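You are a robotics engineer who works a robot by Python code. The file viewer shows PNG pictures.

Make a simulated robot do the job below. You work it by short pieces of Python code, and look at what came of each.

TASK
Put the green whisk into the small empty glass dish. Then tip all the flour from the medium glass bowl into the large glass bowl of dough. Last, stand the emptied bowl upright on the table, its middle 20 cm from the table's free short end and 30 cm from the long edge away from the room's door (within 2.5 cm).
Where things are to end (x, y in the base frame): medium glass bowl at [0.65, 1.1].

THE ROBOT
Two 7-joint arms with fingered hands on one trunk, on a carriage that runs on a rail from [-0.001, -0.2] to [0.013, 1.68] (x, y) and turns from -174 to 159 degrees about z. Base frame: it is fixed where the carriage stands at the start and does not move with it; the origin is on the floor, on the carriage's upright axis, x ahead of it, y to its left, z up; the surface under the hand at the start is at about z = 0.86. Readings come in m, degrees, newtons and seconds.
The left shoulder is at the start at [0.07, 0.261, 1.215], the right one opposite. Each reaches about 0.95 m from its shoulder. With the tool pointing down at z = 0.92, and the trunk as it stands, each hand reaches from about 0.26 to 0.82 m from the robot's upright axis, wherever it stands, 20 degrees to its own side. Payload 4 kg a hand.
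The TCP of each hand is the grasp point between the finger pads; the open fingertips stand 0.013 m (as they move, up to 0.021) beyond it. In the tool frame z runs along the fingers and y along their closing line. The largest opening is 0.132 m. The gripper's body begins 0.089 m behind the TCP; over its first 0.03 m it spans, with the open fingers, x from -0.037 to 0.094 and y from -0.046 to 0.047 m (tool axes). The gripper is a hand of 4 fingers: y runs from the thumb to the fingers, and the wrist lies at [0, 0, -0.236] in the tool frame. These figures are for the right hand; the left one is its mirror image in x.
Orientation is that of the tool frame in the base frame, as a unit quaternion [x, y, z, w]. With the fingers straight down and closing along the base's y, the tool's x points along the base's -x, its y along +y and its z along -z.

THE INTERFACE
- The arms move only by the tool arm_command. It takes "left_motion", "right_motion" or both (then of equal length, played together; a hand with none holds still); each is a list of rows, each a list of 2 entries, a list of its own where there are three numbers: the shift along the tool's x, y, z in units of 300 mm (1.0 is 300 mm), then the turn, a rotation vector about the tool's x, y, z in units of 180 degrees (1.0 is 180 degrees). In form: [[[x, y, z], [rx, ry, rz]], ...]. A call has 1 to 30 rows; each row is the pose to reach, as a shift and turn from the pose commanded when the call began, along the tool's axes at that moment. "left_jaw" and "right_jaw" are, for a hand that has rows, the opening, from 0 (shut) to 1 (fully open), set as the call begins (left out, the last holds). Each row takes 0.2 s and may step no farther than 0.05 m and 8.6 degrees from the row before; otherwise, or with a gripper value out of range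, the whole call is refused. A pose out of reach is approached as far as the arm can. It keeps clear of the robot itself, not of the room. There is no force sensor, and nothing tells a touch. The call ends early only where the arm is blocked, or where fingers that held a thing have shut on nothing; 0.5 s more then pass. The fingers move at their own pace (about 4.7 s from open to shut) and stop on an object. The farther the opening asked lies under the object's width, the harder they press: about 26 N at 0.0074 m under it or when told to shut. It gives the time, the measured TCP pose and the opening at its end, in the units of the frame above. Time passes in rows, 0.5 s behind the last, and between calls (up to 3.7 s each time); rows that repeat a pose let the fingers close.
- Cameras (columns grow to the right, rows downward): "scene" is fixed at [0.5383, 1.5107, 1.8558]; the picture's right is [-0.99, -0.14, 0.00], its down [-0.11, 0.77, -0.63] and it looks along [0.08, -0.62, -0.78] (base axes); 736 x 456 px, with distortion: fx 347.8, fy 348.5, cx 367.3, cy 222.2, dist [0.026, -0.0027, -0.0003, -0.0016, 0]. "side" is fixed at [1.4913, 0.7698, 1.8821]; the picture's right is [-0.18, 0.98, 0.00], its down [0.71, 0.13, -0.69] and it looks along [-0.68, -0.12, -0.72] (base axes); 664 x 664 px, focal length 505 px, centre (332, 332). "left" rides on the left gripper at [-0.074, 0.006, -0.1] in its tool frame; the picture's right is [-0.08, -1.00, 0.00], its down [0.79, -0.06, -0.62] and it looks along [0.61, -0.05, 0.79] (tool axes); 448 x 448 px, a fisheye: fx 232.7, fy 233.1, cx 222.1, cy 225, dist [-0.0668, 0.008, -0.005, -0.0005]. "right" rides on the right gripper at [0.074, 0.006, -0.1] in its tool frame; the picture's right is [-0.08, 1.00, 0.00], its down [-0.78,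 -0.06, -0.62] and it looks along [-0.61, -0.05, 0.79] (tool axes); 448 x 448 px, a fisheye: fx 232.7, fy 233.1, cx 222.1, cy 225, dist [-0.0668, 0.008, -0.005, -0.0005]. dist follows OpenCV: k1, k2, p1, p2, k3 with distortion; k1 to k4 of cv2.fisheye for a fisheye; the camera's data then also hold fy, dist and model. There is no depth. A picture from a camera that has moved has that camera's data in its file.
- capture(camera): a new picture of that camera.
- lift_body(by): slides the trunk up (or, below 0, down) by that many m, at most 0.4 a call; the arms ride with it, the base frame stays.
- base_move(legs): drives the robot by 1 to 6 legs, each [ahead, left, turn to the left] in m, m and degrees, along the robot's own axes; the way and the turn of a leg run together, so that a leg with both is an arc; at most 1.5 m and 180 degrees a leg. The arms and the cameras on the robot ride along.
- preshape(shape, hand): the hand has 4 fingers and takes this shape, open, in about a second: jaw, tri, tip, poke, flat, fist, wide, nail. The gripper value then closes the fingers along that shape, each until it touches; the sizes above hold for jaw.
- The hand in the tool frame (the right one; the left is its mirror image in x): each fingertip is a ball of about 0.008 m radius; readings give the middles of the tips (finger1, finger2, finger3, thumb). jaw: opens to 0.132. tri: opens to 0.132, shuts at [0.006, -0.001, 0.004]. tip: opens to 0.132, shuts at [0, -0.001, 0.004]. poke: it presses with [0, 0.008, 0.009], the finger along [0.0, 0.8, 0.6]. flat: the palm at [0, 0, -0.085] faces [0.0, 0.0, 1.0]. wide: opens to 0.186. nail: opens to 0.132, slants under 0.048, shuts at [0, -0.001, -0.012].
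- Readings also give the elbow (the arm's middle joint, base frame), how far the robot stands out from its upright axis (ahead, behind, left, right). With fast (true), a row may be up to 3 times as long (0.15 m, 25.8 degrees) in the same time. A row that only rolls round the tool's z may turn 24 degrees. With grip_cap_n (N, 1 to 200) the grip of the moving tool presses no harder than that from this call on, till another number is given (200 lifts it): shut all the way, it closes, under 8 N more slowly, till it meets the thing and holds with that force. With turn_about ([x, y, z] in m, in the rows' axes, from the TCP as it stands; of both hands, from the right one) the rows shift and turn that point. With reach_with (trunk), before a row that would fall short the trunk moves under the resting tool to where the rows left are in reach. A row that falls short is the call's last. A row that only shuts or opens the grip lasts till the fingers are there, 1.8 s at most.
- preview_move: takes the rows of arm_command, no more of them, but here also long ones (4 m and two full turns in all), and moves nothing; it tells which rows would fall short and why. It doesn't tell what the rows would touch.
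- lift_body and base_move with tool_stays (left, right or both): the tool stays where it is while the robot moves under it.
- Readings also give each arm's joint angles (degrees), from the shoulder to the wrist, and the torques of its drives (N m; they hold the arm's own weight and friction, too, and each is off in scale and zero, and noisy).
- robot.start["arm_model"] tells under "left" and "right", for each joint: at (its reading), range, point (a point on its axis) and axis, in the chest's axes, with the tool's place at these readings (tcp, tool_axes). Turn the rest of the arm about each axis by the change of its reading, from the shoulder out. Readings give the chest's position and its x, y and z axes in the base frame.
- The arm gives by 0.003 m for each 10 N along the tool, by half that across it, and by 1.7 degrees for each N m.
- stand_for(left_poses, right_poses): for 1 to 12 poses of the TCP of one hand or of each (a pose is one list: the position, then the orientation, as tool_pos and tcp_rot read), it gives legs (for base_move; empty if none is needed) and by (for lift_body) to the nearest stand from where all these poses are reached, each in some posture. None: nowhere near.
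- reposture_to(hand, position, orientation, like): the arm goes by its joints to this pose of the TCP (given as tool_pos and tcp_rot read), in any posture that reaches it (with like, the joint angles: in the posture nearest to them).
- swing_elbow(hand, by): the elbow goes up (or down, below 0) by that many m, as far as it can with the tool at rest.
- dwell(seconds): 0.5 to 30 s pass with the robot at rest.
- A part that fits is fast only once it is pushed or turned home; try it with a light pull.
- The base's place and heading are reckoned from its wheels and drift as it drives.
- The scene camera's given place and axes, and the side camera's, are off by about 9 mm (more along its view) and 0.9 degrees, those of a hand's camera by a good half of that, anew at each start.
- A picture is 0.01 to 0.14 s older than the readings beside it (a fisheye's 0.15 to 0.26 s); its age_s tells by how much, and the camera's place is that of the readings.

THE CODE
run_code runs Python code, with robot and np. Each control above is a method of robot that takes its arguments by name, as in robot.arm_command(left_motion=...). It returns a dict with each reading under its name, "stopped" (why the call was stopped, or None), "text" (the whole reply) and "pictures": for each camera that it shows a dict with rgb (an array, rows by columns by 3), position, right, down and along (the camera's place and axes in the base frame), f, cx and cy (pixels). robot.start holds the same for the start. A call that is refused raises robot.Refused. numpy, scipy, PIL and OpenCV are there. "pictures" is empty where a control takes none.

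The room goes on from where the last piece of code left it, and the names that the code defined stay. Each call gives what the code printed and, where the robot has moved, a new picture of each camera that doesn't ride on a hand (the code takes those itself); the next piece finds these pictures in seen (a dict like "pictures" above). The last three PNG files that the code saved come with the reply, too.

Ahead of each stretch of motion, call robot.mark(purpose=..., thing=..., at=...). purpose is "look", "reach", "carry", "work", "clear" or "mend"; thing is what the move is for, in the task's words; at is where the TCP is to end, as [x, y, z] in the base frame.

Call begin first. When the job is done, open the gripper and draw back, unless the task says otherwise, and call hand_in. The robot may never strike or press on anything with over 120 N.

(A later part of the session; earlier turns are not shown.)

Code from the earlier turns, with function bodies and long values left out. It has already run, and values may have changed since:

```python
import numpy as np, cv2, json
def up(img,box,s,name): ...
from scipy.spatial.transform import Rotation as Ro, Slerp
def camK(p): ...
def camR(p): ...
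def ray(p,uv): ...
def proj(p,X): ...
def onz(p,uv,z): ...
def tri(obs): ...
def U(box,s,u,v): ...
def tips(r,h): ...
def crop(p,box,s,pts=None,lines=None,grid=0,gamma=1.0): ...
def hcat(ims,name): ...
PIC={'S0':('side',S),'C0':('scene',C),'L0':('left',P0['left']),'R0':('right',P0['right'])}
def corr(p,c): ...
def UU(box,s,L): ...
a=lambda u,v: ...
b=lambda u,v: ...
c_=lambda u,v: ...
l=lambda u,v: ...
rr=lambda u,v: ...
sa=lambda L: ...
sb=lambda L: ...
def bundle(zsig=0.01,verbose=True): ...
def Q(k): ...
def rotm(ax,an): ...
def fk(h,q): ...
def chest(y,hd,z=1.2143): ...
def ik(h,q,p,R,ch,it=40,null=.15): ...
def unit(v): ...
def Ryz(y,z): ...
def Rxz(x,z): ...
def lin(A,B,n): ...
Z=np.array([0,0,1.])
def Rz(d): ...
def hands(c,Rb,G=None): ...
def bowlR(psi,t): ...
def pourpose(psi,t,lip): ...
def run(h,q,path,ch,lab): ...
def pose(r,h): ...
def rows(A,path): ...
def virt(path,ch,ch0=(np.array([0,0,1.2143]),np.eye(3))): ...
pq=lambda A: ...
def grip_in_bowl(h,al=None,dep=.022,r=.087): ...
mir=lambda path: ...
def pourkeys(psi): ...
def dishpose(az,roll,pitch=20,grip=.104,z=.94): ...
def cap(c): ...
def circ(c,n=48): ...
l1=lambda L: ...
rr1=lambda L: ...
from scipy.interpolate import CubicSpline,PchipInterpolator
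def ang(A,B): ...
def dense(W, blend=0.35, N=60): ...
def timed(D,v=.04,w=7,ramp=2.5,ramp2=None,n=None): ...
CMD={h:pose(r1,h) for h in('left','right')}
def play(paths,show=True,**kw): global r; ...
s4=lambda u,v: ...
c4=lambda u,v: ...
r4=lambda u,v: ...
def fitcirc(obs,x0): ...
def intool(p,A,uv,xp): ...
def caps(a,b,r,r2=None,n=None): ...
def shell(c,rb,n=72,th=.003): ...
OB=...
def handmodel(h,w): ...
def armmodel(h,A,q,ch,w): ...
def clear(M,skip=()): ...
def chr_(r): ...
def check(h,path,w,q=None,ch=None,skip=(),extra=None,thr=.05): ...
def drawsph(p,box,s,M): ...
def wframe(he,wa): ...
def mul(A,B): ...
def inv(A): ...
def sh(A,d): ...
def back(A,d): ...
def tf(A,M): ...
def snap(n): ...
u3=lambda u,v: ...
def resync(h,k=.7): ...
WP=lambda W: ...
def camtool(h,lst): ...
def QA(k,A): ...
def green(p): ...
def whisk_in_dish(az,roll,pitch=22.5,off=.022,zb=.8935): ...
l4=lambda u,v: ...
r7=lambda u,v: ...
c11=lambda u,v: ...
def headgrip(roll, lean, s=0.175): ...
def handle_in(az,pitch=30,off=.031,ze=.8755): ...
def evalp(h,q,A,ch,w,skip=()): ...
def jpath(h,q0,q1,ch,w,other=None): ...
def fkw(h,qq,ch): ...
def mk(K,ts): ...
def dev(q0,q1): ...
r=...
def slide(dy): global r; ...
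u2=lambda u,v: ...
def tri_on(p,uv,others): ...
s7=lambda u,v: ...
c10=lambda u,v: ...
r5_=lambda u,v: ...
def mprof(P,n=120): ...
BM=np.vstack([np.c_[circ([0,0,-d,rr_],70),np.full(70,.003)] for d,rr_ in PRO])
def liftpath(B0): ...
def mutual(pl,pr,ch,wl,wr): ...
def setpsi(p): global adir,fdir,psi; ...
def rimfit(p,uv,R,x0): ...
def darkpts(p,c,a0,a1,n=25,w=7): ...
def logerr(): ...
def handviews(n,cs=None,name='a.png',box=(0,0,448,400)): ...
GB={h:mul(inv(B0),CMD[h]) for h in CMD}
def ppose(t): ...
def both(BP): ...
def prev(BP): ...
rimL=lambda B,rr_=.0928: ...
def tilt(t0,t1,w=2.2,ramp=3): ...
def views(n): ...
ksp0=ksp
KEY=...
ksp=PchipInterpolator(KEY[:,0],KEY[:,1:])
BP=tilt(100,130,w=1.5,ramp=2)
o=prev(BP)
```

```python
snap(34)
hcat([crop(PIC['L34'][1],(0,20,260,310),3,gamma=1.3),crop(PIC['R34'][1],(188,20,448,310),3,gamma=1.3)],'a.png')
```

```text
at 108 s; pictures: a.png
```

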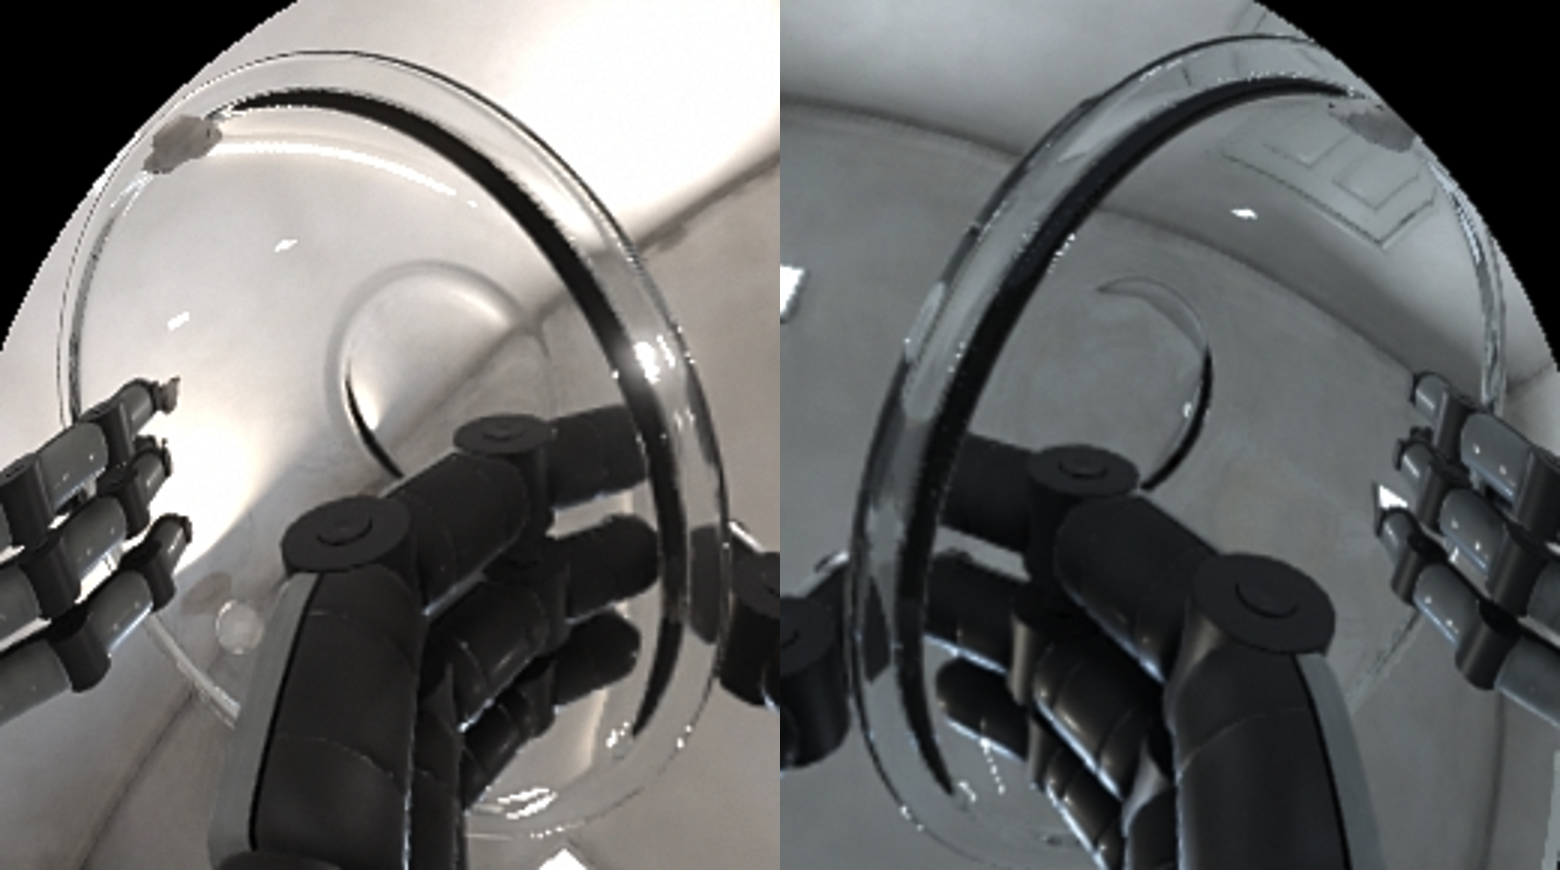

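```python
BP=tilt(130,146,w=3,ramp=2);o=prev(BP);print(len(BP),o);assert o.startswith('every')
for h,p in both(BP).items():
    check(h,p,.004,skip=('med',),thr=.06)
    q=np.radians(r[h+'_joint angles'])
    for B in p:
        q=ik(h,q,*B,chr_(r),it=14,null=.05)[0];c=min(min(clear(M,('med',)).values()) for M in armmodel(h,B,q,chr_(r),.004));assert c>.015,(h,c)
robot.mark(purpose='work',thing='flour into the large glass bowl of dough',at=both(BP)['right'][-1][0].tolist())
play(both(BP));logerr();BC=BP[-1]
```

```text
8 every row is in reach
left ikerr 0.0000 margin 37 [  44.   42.  -73.  100. -104.  -69.   32.] {('hand', 'big'): (0.0307, 0), ('arm', 'table'): (0.0272, 7), ('arm', 'big'): (0.0426, 7), ('hand', 'table'): (0.0577, 7)}
right ikerr 0.0000 margin 40 [ 63.  29. -95.  90. -96. -75.  35.] {('hand', 'mixer'): (0.0466, 7), ('hand', 'big'): (0.0343, 7), ('arm', 'table'): (0.0355, 7), ('arm', 'big'): (0.0409, 7)}
left n 8 pos [0.5543 0.6177 1.1525] err [ 0.0013 -0.0005  0.0021] 0.19 grip 0.0045 q [45.3, 42.3, -74.2, 99.9, -102.7, -69.7, 31.0] elbow [0.5301, 1.0627, 1.0137] tau [19.06, 5.12, 9.48, 5.51, 0.67, -1.22, -0.03]
right n 8 pos [0.4588 0.4692 1.1537] err [0.0002 0.0002 0.001 ] 0.20 grip 0.0031 q [71.2, 27.7, -107.1, 90.6, -88.4, -82.5, 34.7] elbow [0.0743, 0.286, 1.0958] tau [26.7, 0.64, 8.2, 2.02, 0.41, -1.74, 0.13]
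t 110.5 stopped None chest [0.0068, 0.8448, 1.2156] ["left joints allow a turn about the tool's z of", "right joints allow a turn about the tool's z of"]
left [ 1.29 -0.52  2.13  0.1  -0.1   0.13] [[-0.0229, 0.009, 0.0036], [0.0001, 0.0054, 0.0055], [0.0227, 0.0097, 0.004], [-0.0002, -0.0101, 0.0032]]
right [0.24 0.15 0.99 0.   0.09 0.18] [[0.0227, 0.011, 0.0055], [-0.0004, 0.0103, 0.0048], [-0.0235, 0.0143, 0.0045], [0.0003, -0.0059, 0.0026]]
at 110 s; pictures: scene, side
```

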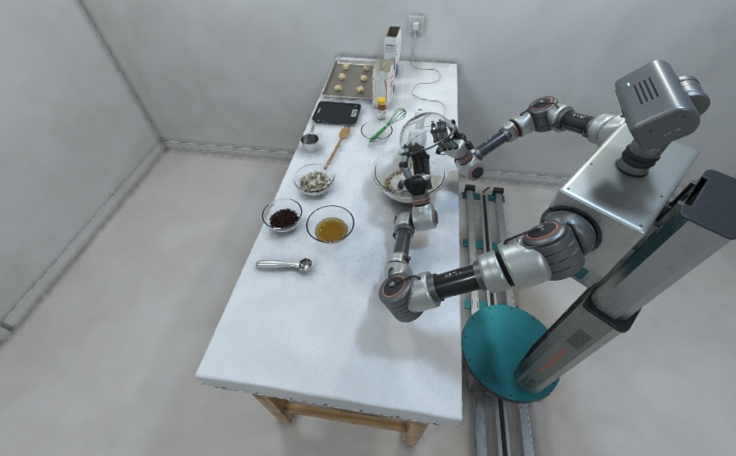

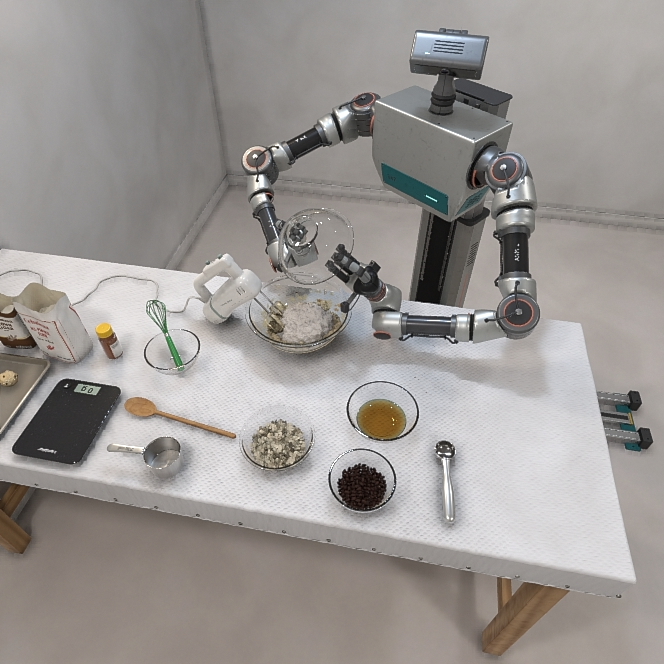

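```python
views(35)
hcat([crop(PIC['L35'][1],(0,20,260,310),3,gamma=1.3),crop(PIC['R35'][1],(188,20,448,310),3,gamma=1.3)],'a.png')
```

```text
at 111 s; pictures: b.png, a.png
```

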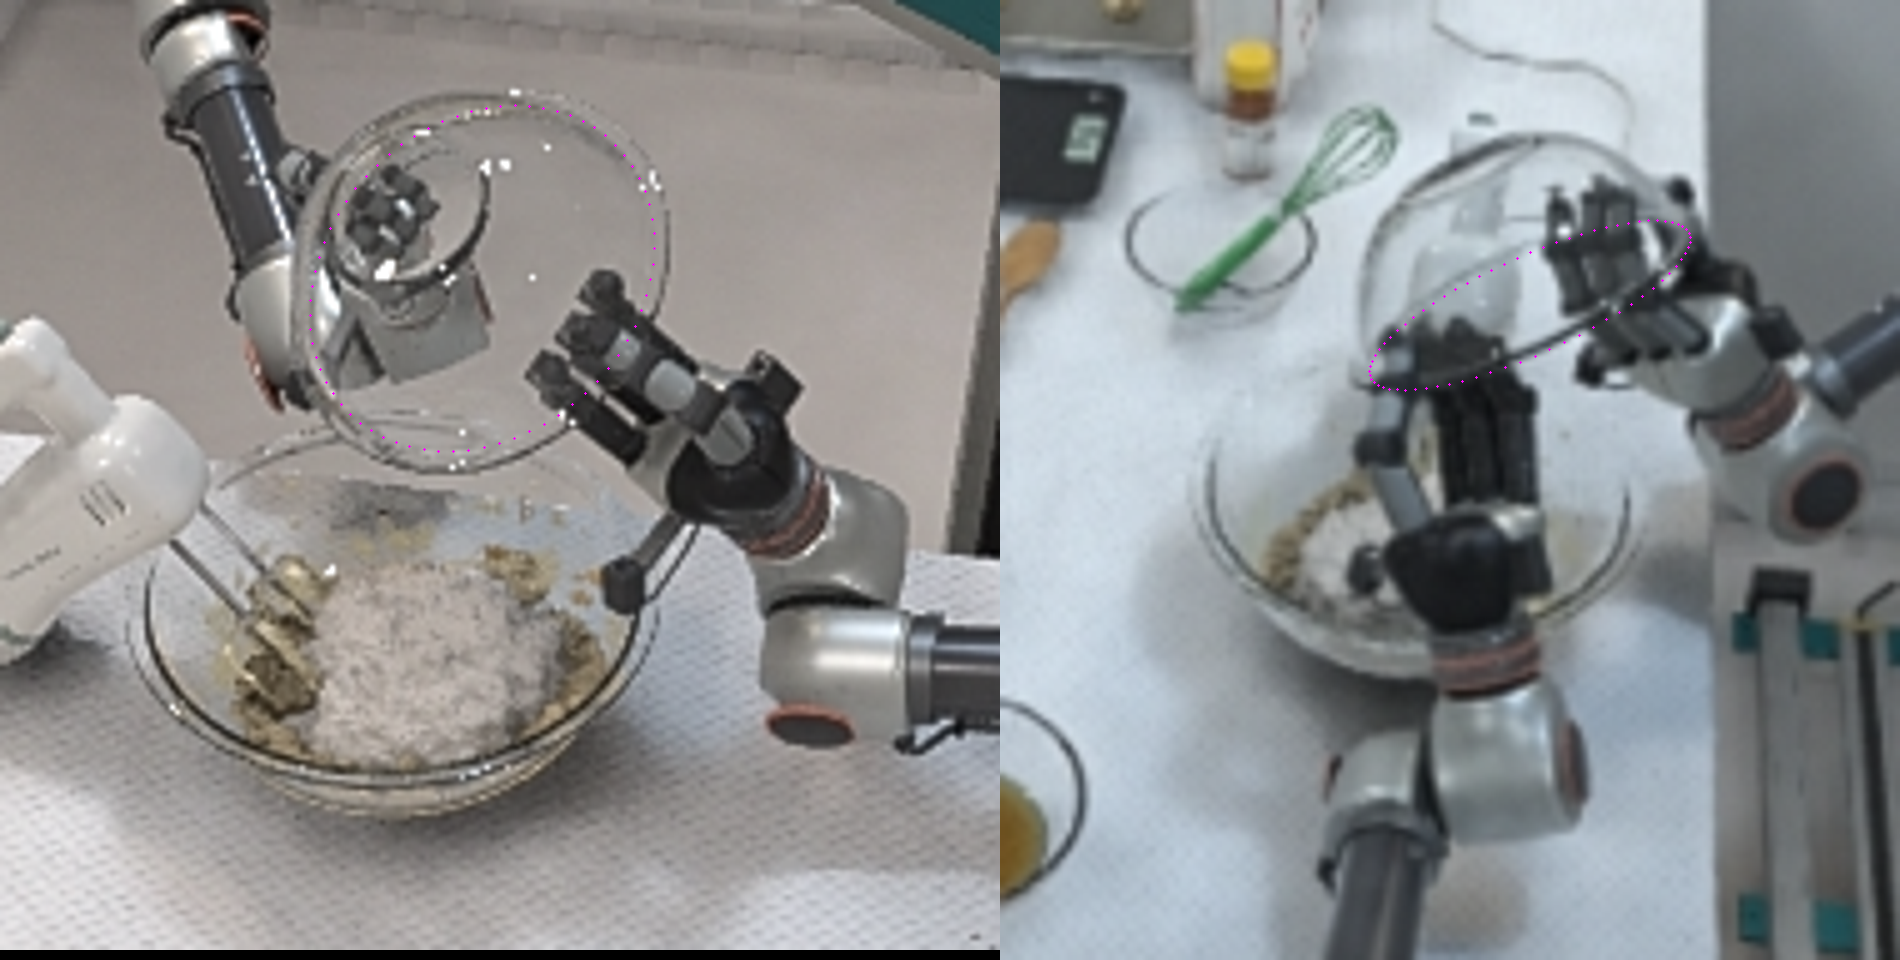

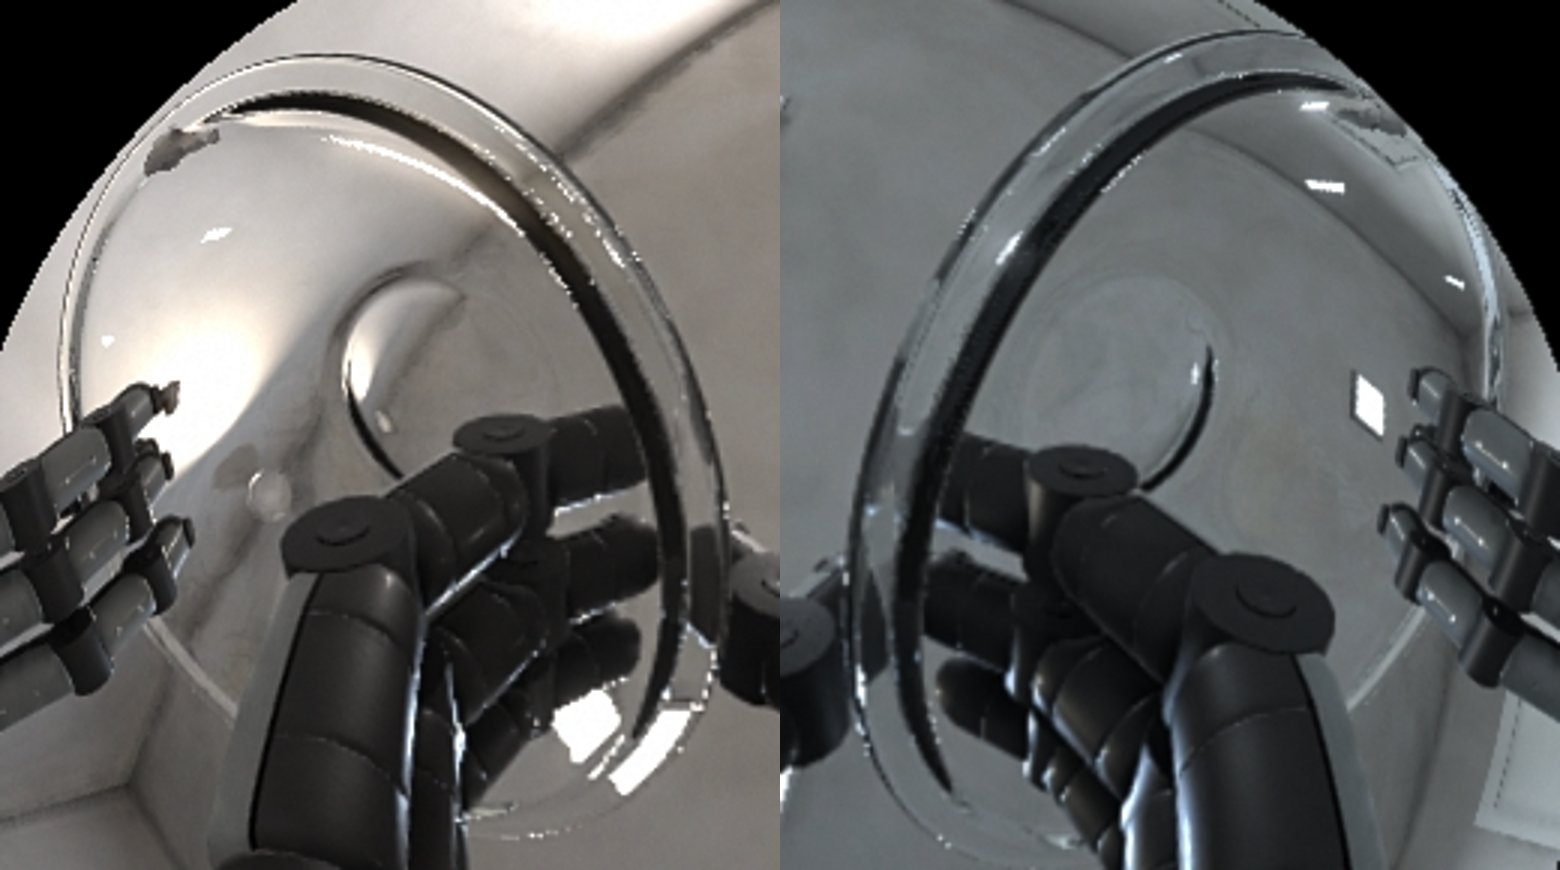

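```python
OB.pop('med');ch=chr_(r)
TG=np.array([.6495,1.0945,0]);dv=TG-ch[0]*[1,1,0];dist=np.linalg.norm(dv);dirT=np.degrees(np.arctan2(dv[1],dv[0]));d0=-25.
TURN=dirT-d0;print(dist,dirT,TURN)
BE=(ch[0]*[1,1,0]+Rz(d0)[:,0]*(dist-.025)+Z*1.095,bowlR(-38,0))
tt=np.linspace(0,1,200)
cs=PchipInterpolator([0,.35,.7,1],[BC[0],[.565,.525,1.145],[.60,.545,1.125],BE[0]])
DN=[(cs(t),bowlR(-32-6*t,146*(1-t))) for t in tt]
BP=timed(DN,v=.025,w=5.8,ramp=3.5);o=prev(BP[:-1][:28]+[BE,sh(BE,Rz(d0)[:,0]*.025-Z*.157)]);print(len(BP),o)
print([round(float(min(clear(tf(B,BM),('dish','jar','scoop','nuts','bag','whisk')).values())),3) for B in BP[::2]])
for h,p in both(BP).items(): check(h,p,.004,thr=.06)
assert o.startswith('every') and len(BP)<=30
robot.mark(purpose='carry',thing='emptied medium glass bowl',at=[0.66,1.007,0.922])
play(both(BP));logerr();BC=BP[-1];views(36)
```

```text
0.6895022697569603 21.23200426105933 46.23200426105933
29 every row is in reach
[0.066, 0.06, 0.053, 0.05, 0.051, 0.056, 0.06, 0.063, 0.066, 0.068, 0.07, 0.071, 0.067, 0.059, 0.056]
left ikerr 0.0000 margin 14 [ 91.  40. -74.  91. 100. -94. -39.] {('hand', 'big'): (0.0364, 0), ('arm', 'table'): (0.0285, 0), ('arm', 'big'): (0.0431, 0)}
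right ikerr 0.0000 margin 27 [ 90.   8. -75.  78.  93. -88. -19.] {('hand', 'mixer'): (0.0469, 0), ('hand', 'big'): (0.0358, 0), ('arm', 'table'): (0.0368, 0), ('arm', 'big'): (0.0413, 0)}
left n 29 pos [0.6645 0.634  1.0824] err [0.0018 0.0003 0.0028] 0.45 grip 0.0039 q [87.9, 39.1, -69.3, 89.8, 98.4, -97.5, -38.4] elbow [0.5936, 0.993, 1.2125] tau [25.66, 1.81, 9.19, 0.08, -1.36, -0.16, 0.08]
right n 29 pos [0.5565 0.4932 1.0791] err [ 0.0008 -0.0001  0.0009] 0.16 grip 0.0028 q [93.8, 9.0, -79.4, 77.1, 97.3, -84.9, -20.0] elbow [0.1818, 0.3494, 1.2449] tau [33.87, 1.61, 7.55, -0.31, -0.76, -0.32, 0.01]
t 117.6 stopped None chest [0.0072, 0.8453, 1.2126] ["left joints allow a turn about the tool's z of", "right joints allow a turn about the tool's z of"]
left [ 1.79  0.25  2.82 -0.21  0.38 -0.11] [[-0.0229, 0.009, 0.0036], [0.0001, 0.0054, 0.0055], [0.0233, 0.0084, 0.0055], [-0.0002, -0.0101, 0.0032]]
right [ 0.78 -0.08  0.87  0.14 -0.07 -0.04] [[0.0227, 0.011, 0.0055], [-0.0004, 0.0103, 0.0048], [-0.0235, 0.0143, 0.0045], [0.0003, -0.0059, 0.0026]]
at 118 s; pictures: scene, side, a.png, b.png
```

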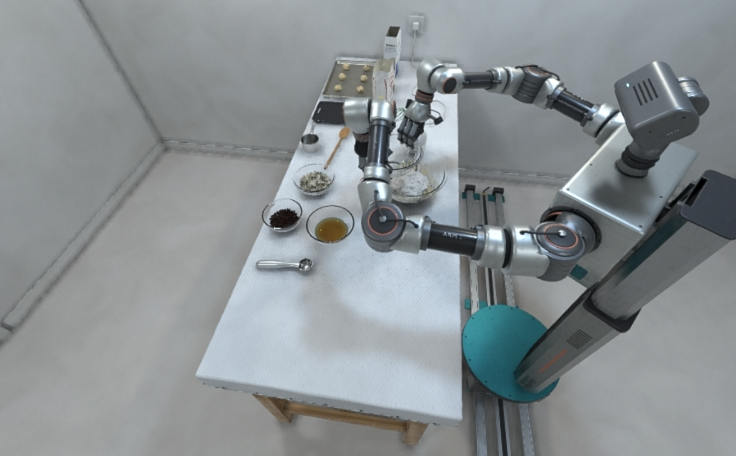

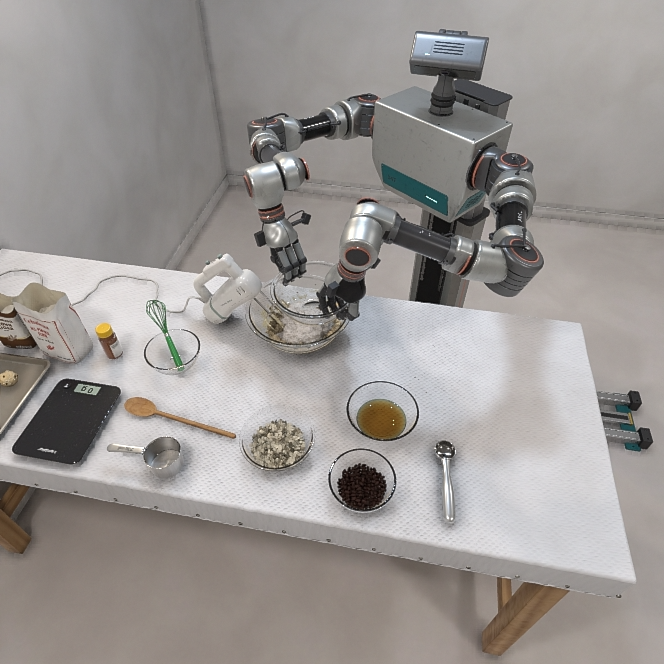

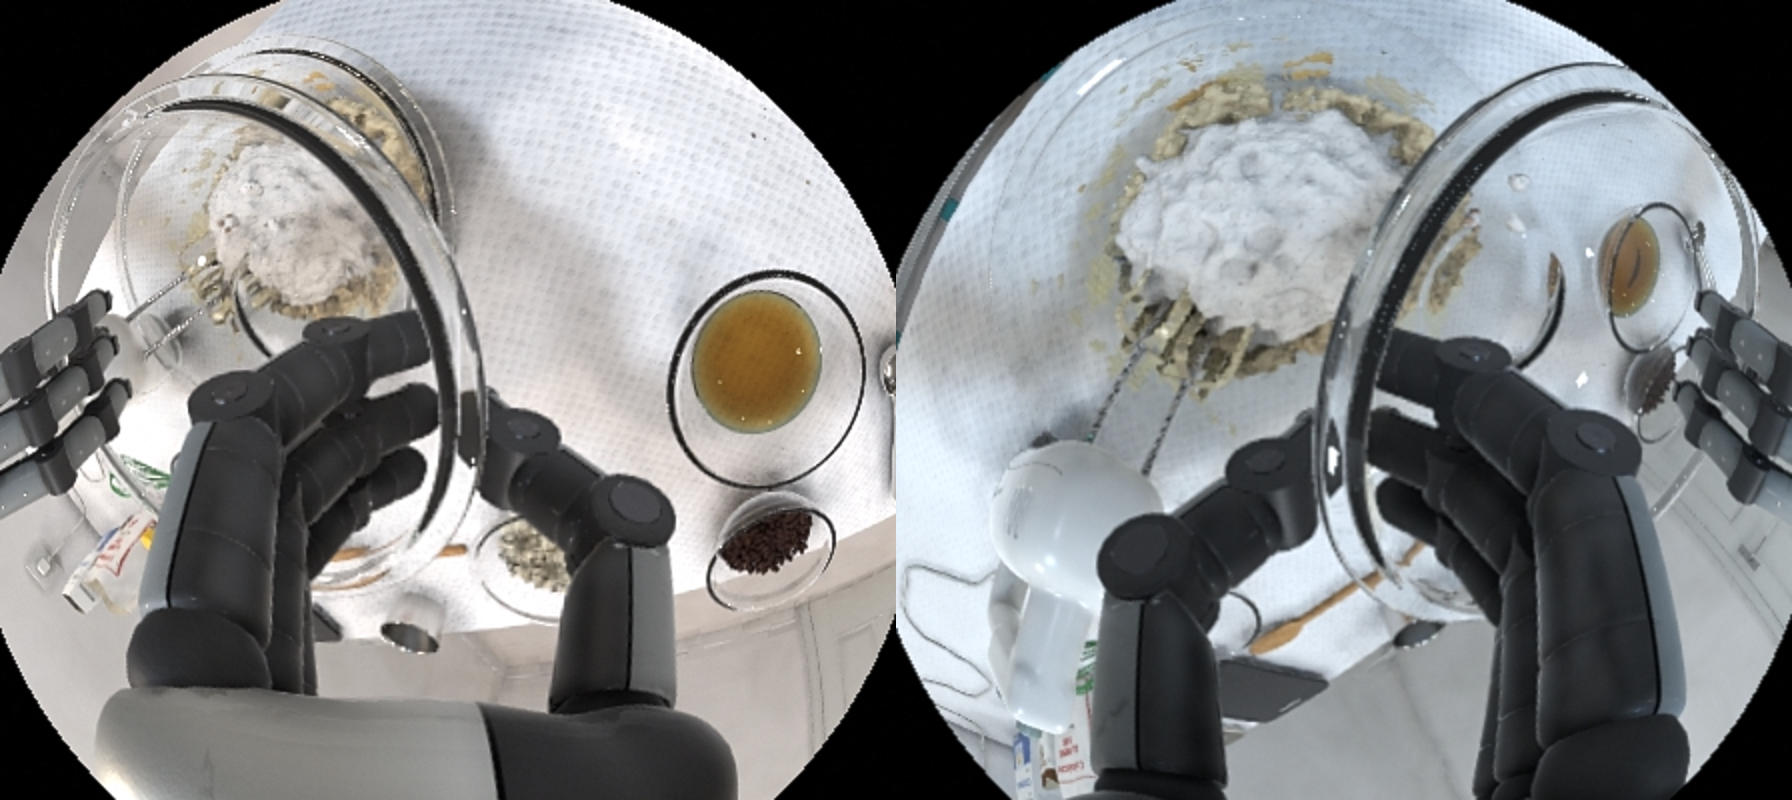

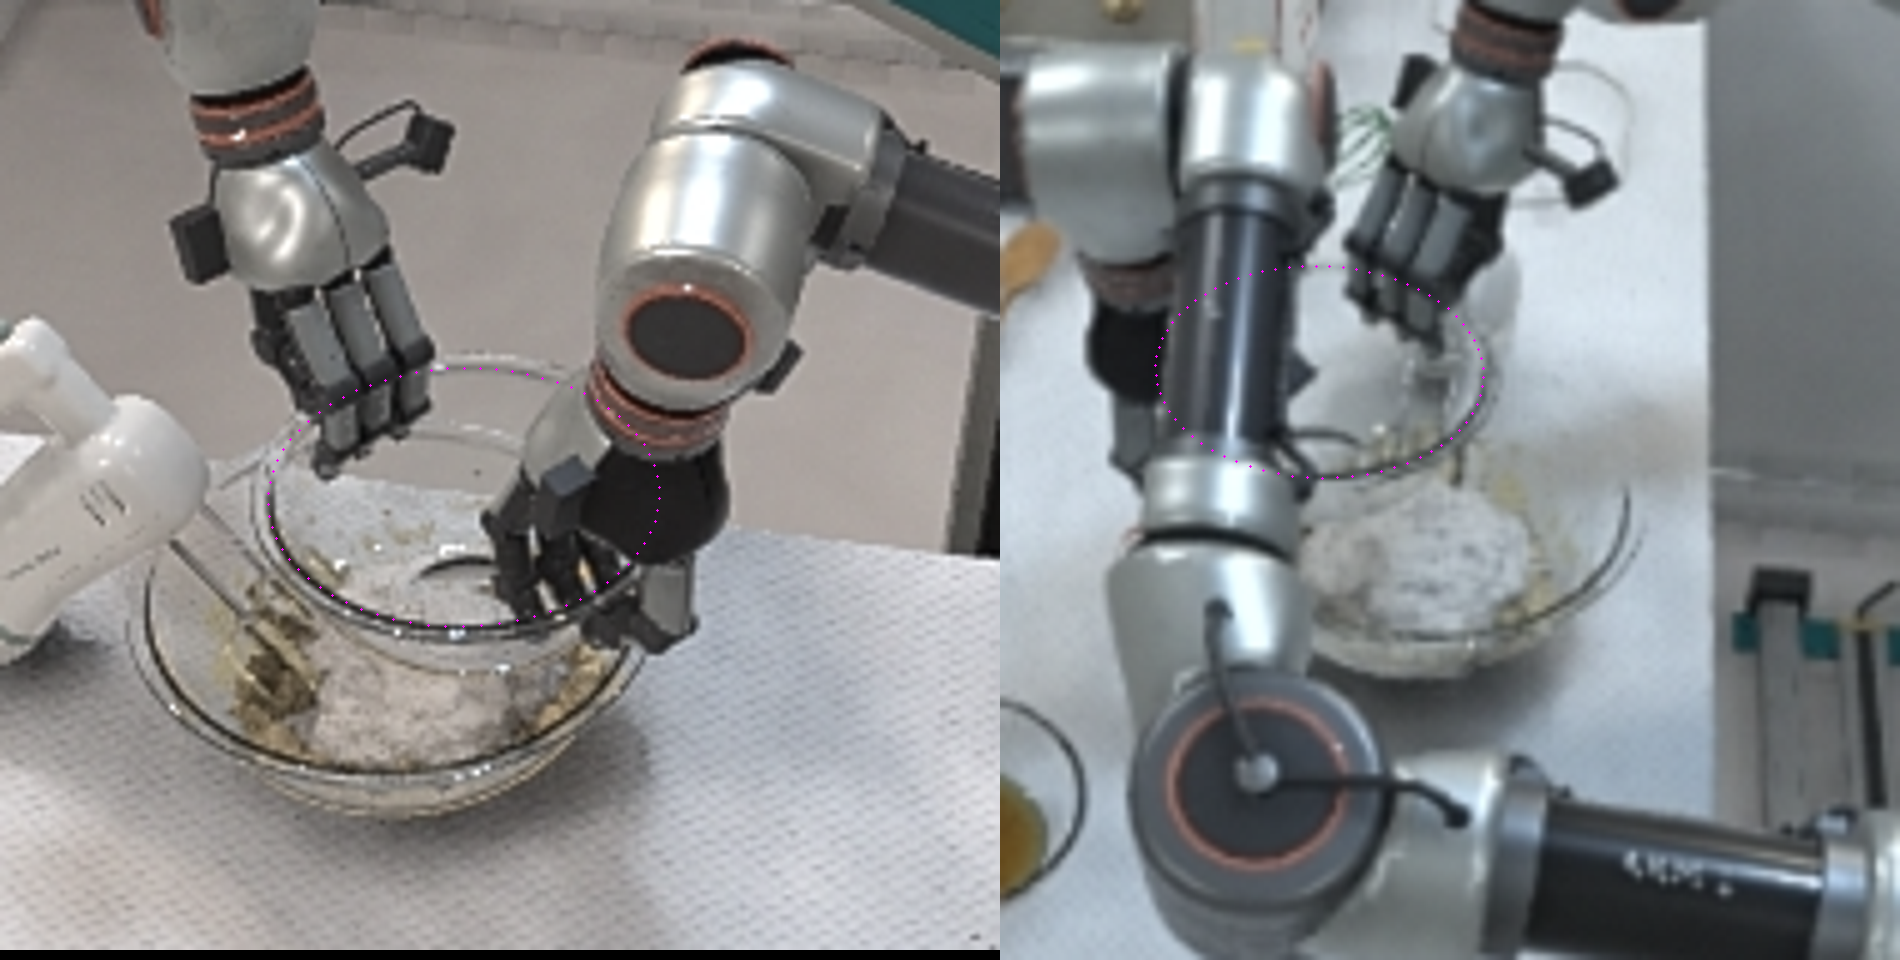

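```python
ch=chr_(r)
M=np.vstack([m for h in CMD for m in armmodel(h,pose(r,h),np.radians(r[h+'_joint angles']),ch,.004)]+[tf(BC,BM[::3])])
c=[min(clear(np.c_[(M[:,:3]-ch[0])@Rz(a_).T+ch[0],M[:,3]]).values()) for a_ in np.linspace(0,TURN,10)];print(np.round(c,3));assert min(c)>.04
robot.mark(purpose='carry',thing='emptied medium glass bowl',at=[0.66,1.007,0.922])
r=robot.base_move(legs=[[0.,0.,float(TURN)]]);print(r['text'])
Bs=[mul(pose(r,h),inv(GB[h])) for h in CMD];print([(b[0],Ro.from_matrix(b[1]).as_rotvec(degrees=True)) for b in Bs])
yaw=np.mean([Ro.from_matrix(b[1]).as_rotvec(degrees=True)[2] for b in Bs])
BC=(np.r_[((Bs[0][0]+Bs[1][0])/2)[:2],BC[0][2]],Rz(yaw))
for h in CMD: CMD[h]=mul(BC,GB[h])
snap(37);handviews(37,{h:BC for h in CMD})
hcat([crop(Q('S37'),(440,250,664,470),4,None,[rimL(BC)]),crop(Q('C37'),(280,190,480,430),4,None,[rimL(BC)])],'b.png')
```

```text
[0.056 0.053 0.056 0.084 0.094 0.1   0.118 0.148 0.157 0.157]
time_s: 120.1
left_tool_pos: [0.6207, 1.1618, 1.081]
left_tcp_rot: [0.989, 0.06, 0.008, 0.136]
left_grip_width: 0.0039
left_shape: jaw
left_fingertips: [[-0.0229, 0.009, 0.0036], [0.0001, 0.0054, 0.0055], [0.0224, 0.0098, 0.0046], [-0.0002, -0.0101, 0.0032]]
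left_joint angles: [87.8, 39.2, -69.3, 90.0, 98.3, -97.4, -38.4]
left_joint torques: [25.52, 1.3, 9.23, -0.08, -1.27, -0.09, 0.05]
left_elbow: [0.3171, 1.3617, 1.2104]
right_tool_pos: [0.6434, 0.9869, 1.0787]
right_tcp_rot: [-0.059, 0.986, 0.154, -0.009]
right_grip_width: 0.0028
right_shape: jaw
right_fingertips: [[0.0227, 0.011, 0.0055], [-0.0004, 0.0103, 0.0048], [-0.0235, 0.0143, 0.0045], [0.0003, -0.0059, 0.0026]]
right_joint angles: [93.9, 8.9, -79.4, 77.1, 97.3, -84.9, -19.9]
right_joint torques: [33.07, 3.03, 7.46, 0.48, -0.85, -0.18, 0.11]
right_elbow: [0.4812, 0.6194, 1.2447]
trunk travel left (down, up): [-0.69, 0.25]
robot x, y, heading: [0.0055, 0.8455, 7.6]
stands out: [0.703, 0.301, 1.052, 1.259]
chest position: [0.006, 0.8466, 1.2122]
chest axes: [[0.9906, 0.1366, -0.0005], [-0.1366, 0.9906, -0.0012], [0.0003, 0.0013, 1.0]]
[(array([0.6321, 1.0747, 1.0972]), array([-0.5237, -0.0493,  7.0458])), (array([0.6311, 1.0746, 1.0952]), array([-0.1543,  0.0752,  7.0118]))]
at 120 s; pictures: scene, side, a.png, b.png
```

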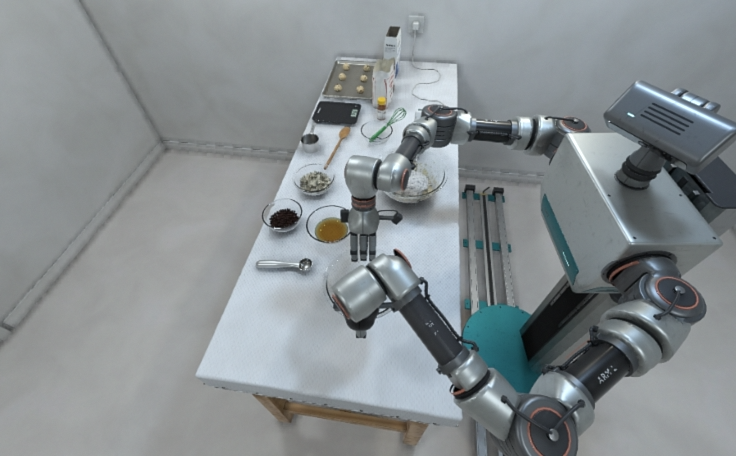

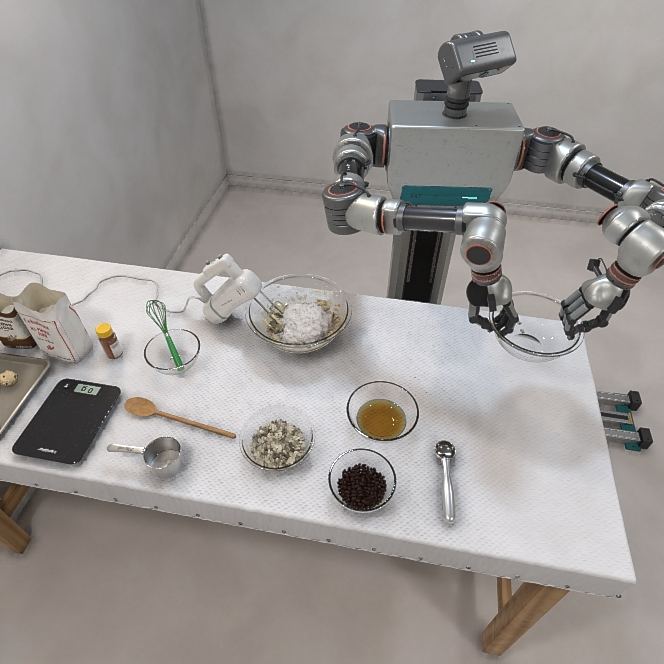

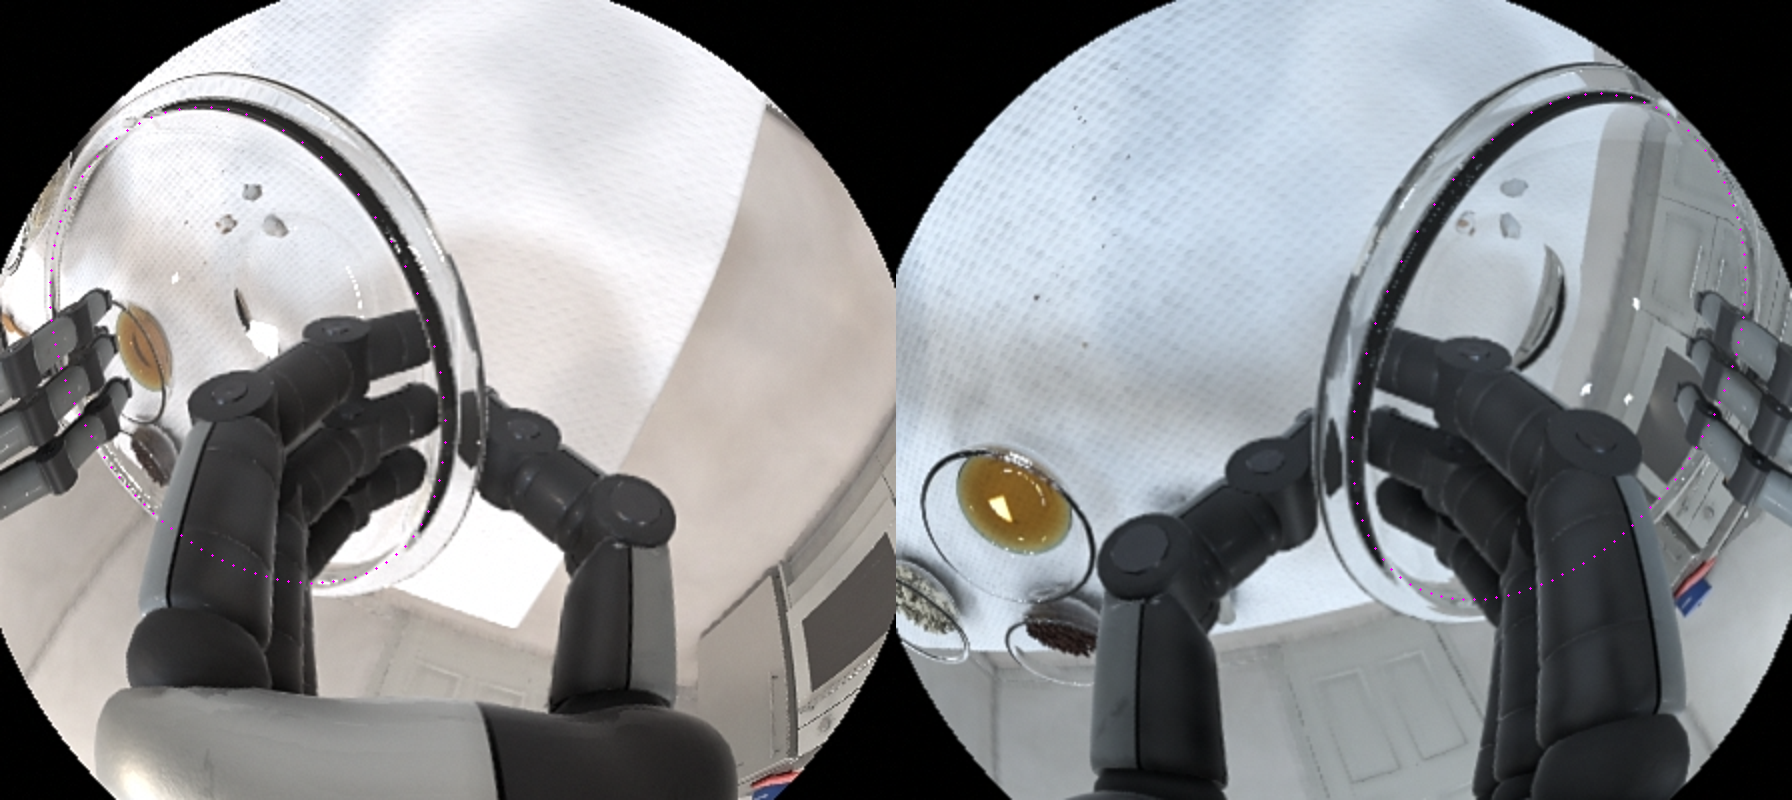

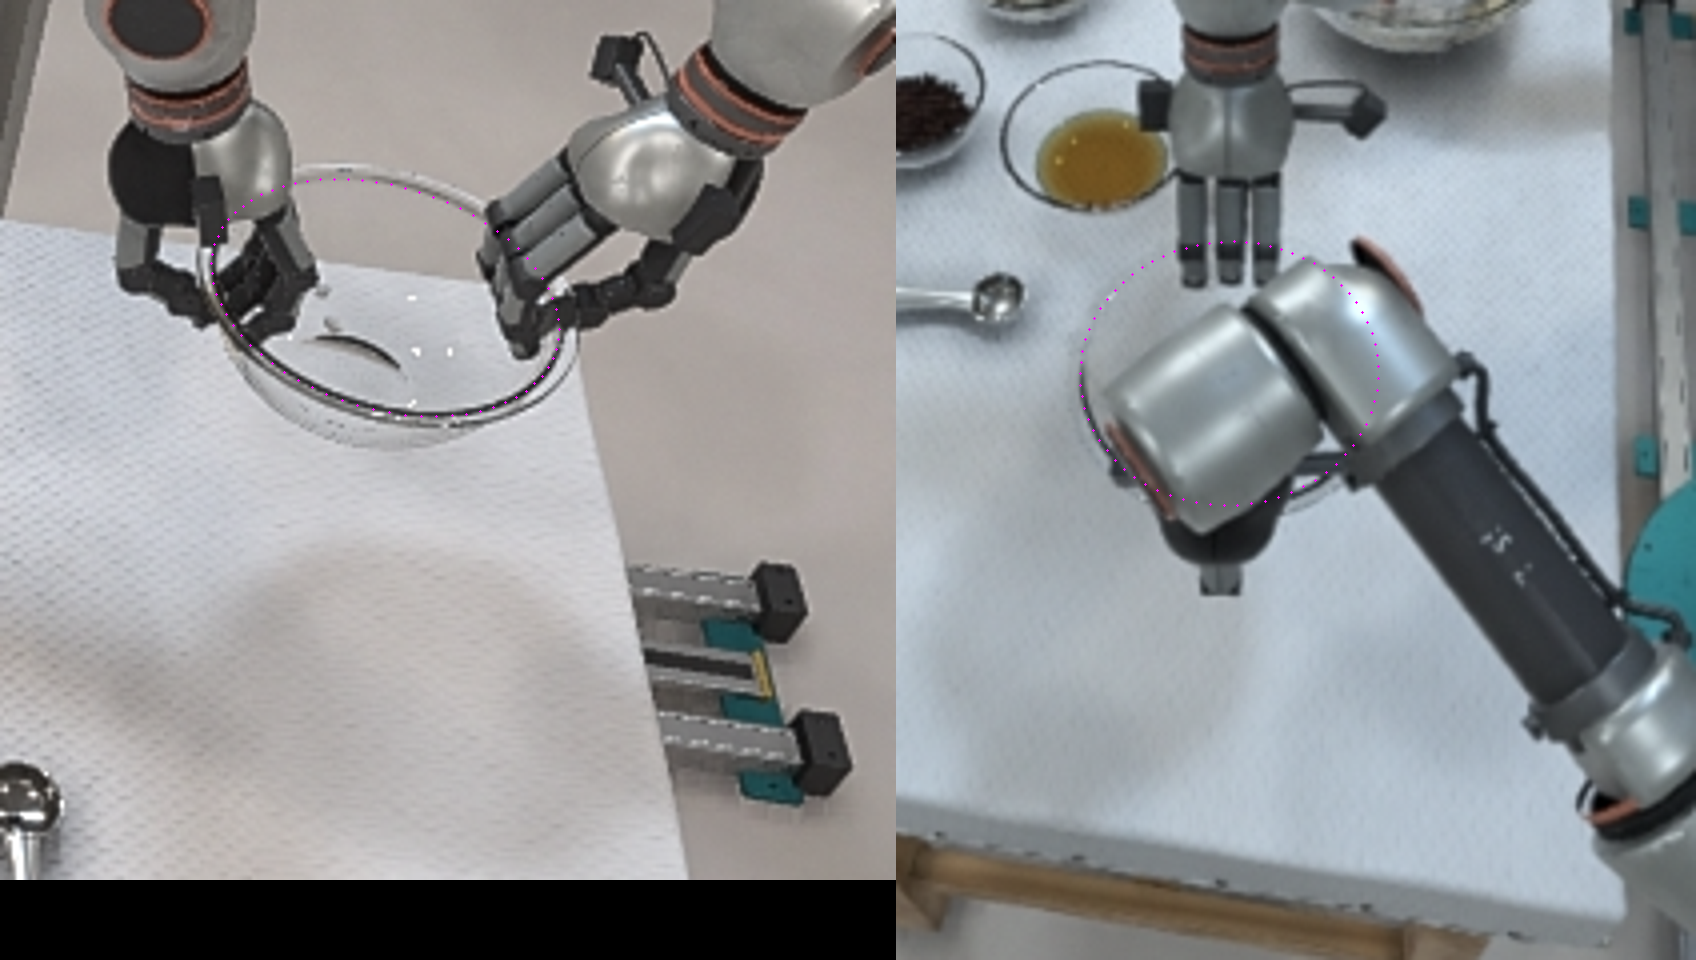

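```python
LA=QA('L37',CMD['left']);E=onz(LA,[u2(765,92),u2(738,205),u2(630,440),u2(515,628)],.858);print(E)
assert abs(E[1:3,1].mean()-1.294)<.012
BT=(np.array([.6495,1.096,.9375]),BC[1])
BP=timed(dense([BC,sh(BT,Z*.05),BT],blend=.5),v=.022,ramp=3,ramp2=6);o=prev(BP);print(len(BP),o);assert o.startswith('every')
for h,p in both(BP).items(): check(h,p,.004,thr=.08)
robot.mark(purpose='carry',thing='emptied medium glass bowl',at=both(BP)['right'][-1][0].tolist())
play(both(BP));logerr();BC=BP[-1]
snap(38);handviews(38,{h:BC for h in CMD})
hcat([crop(Q('S38'),(420,270,620,470),5,None,[rimL(BC)]),crop(Q('C38'),(280,190,480,430),4,None,[rimL(BC)])],'b.png')
```

```text
[[0.4133 1.2963 0.858 ]
 [0.5203 1.2969 0.858 ]
 [0.7381 1.2911 0.858 ]
 [1.0584 1.2908 0.858 ]]
12 every row is in reach
left ikerr 0.0000 margin 19 [ 80.  40. -82.  85.  93. -81. -47.] {('hand', 'table'): (0.0471, 11)}
right ikerr 0.0000 margin 27 [ 82.   4. -86.  69.  89. -74. -26.] {('hand', 'table'): (0.0452, 11)}
left n 12 pos [0.6377 1.1809 0.9247] err [-0.0004 -0.0024  0.0026] 0.53 grip 0.0038 q [75.1, 39.4, -74.2, 85.8, 89.5, -84.5, -46.7] elbow [0.3108, 1.3666, 1.1401] tau [25.7, 0.83, 9.87, 2.86, -0.42, 0.65, 0.07]
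right n 12 pos [0.6631 1.0066 0.9225] err [ 0.0013 -0.0017  0.0018] 0.07 grip 0.0026 q [81.6, 4.5, -85.8, 69.2, 88.4, -74.0, -25.6] elbow [0.4758, 0.6487, 1.1609] tau [34.79, -2.88, 8.23, 2.24, -0.43, 1.14, 0.05]
t 124.1 stopped None chest [0.0068, 0.8461, 1.2121] ["left joints allow a turn about the tool's z of", "right joints allow a turn about the tool's z of"]
left [-0.36 -2.38  2.62 -0.53  0.03  0.  ] [[-0.0232, 0.0089, 0.0048], [0.0001, 0.0054, 0.0055], [0.0228, 0.0088, 0.004], [-0.0002, -0.0101, 0.0032]]
right [ 1.28 -1.71  1.77 -0.04 -0.04 -0.04] [[0.0227, 0.011, 0.0055], [0.0, 0.0088, 0.0052], [-0.0235, 0.0143, 0.0045], [0.0003, -0.0059, 0.0026]]
at 124 s; pictures: scene, side, a.png, b.png
```

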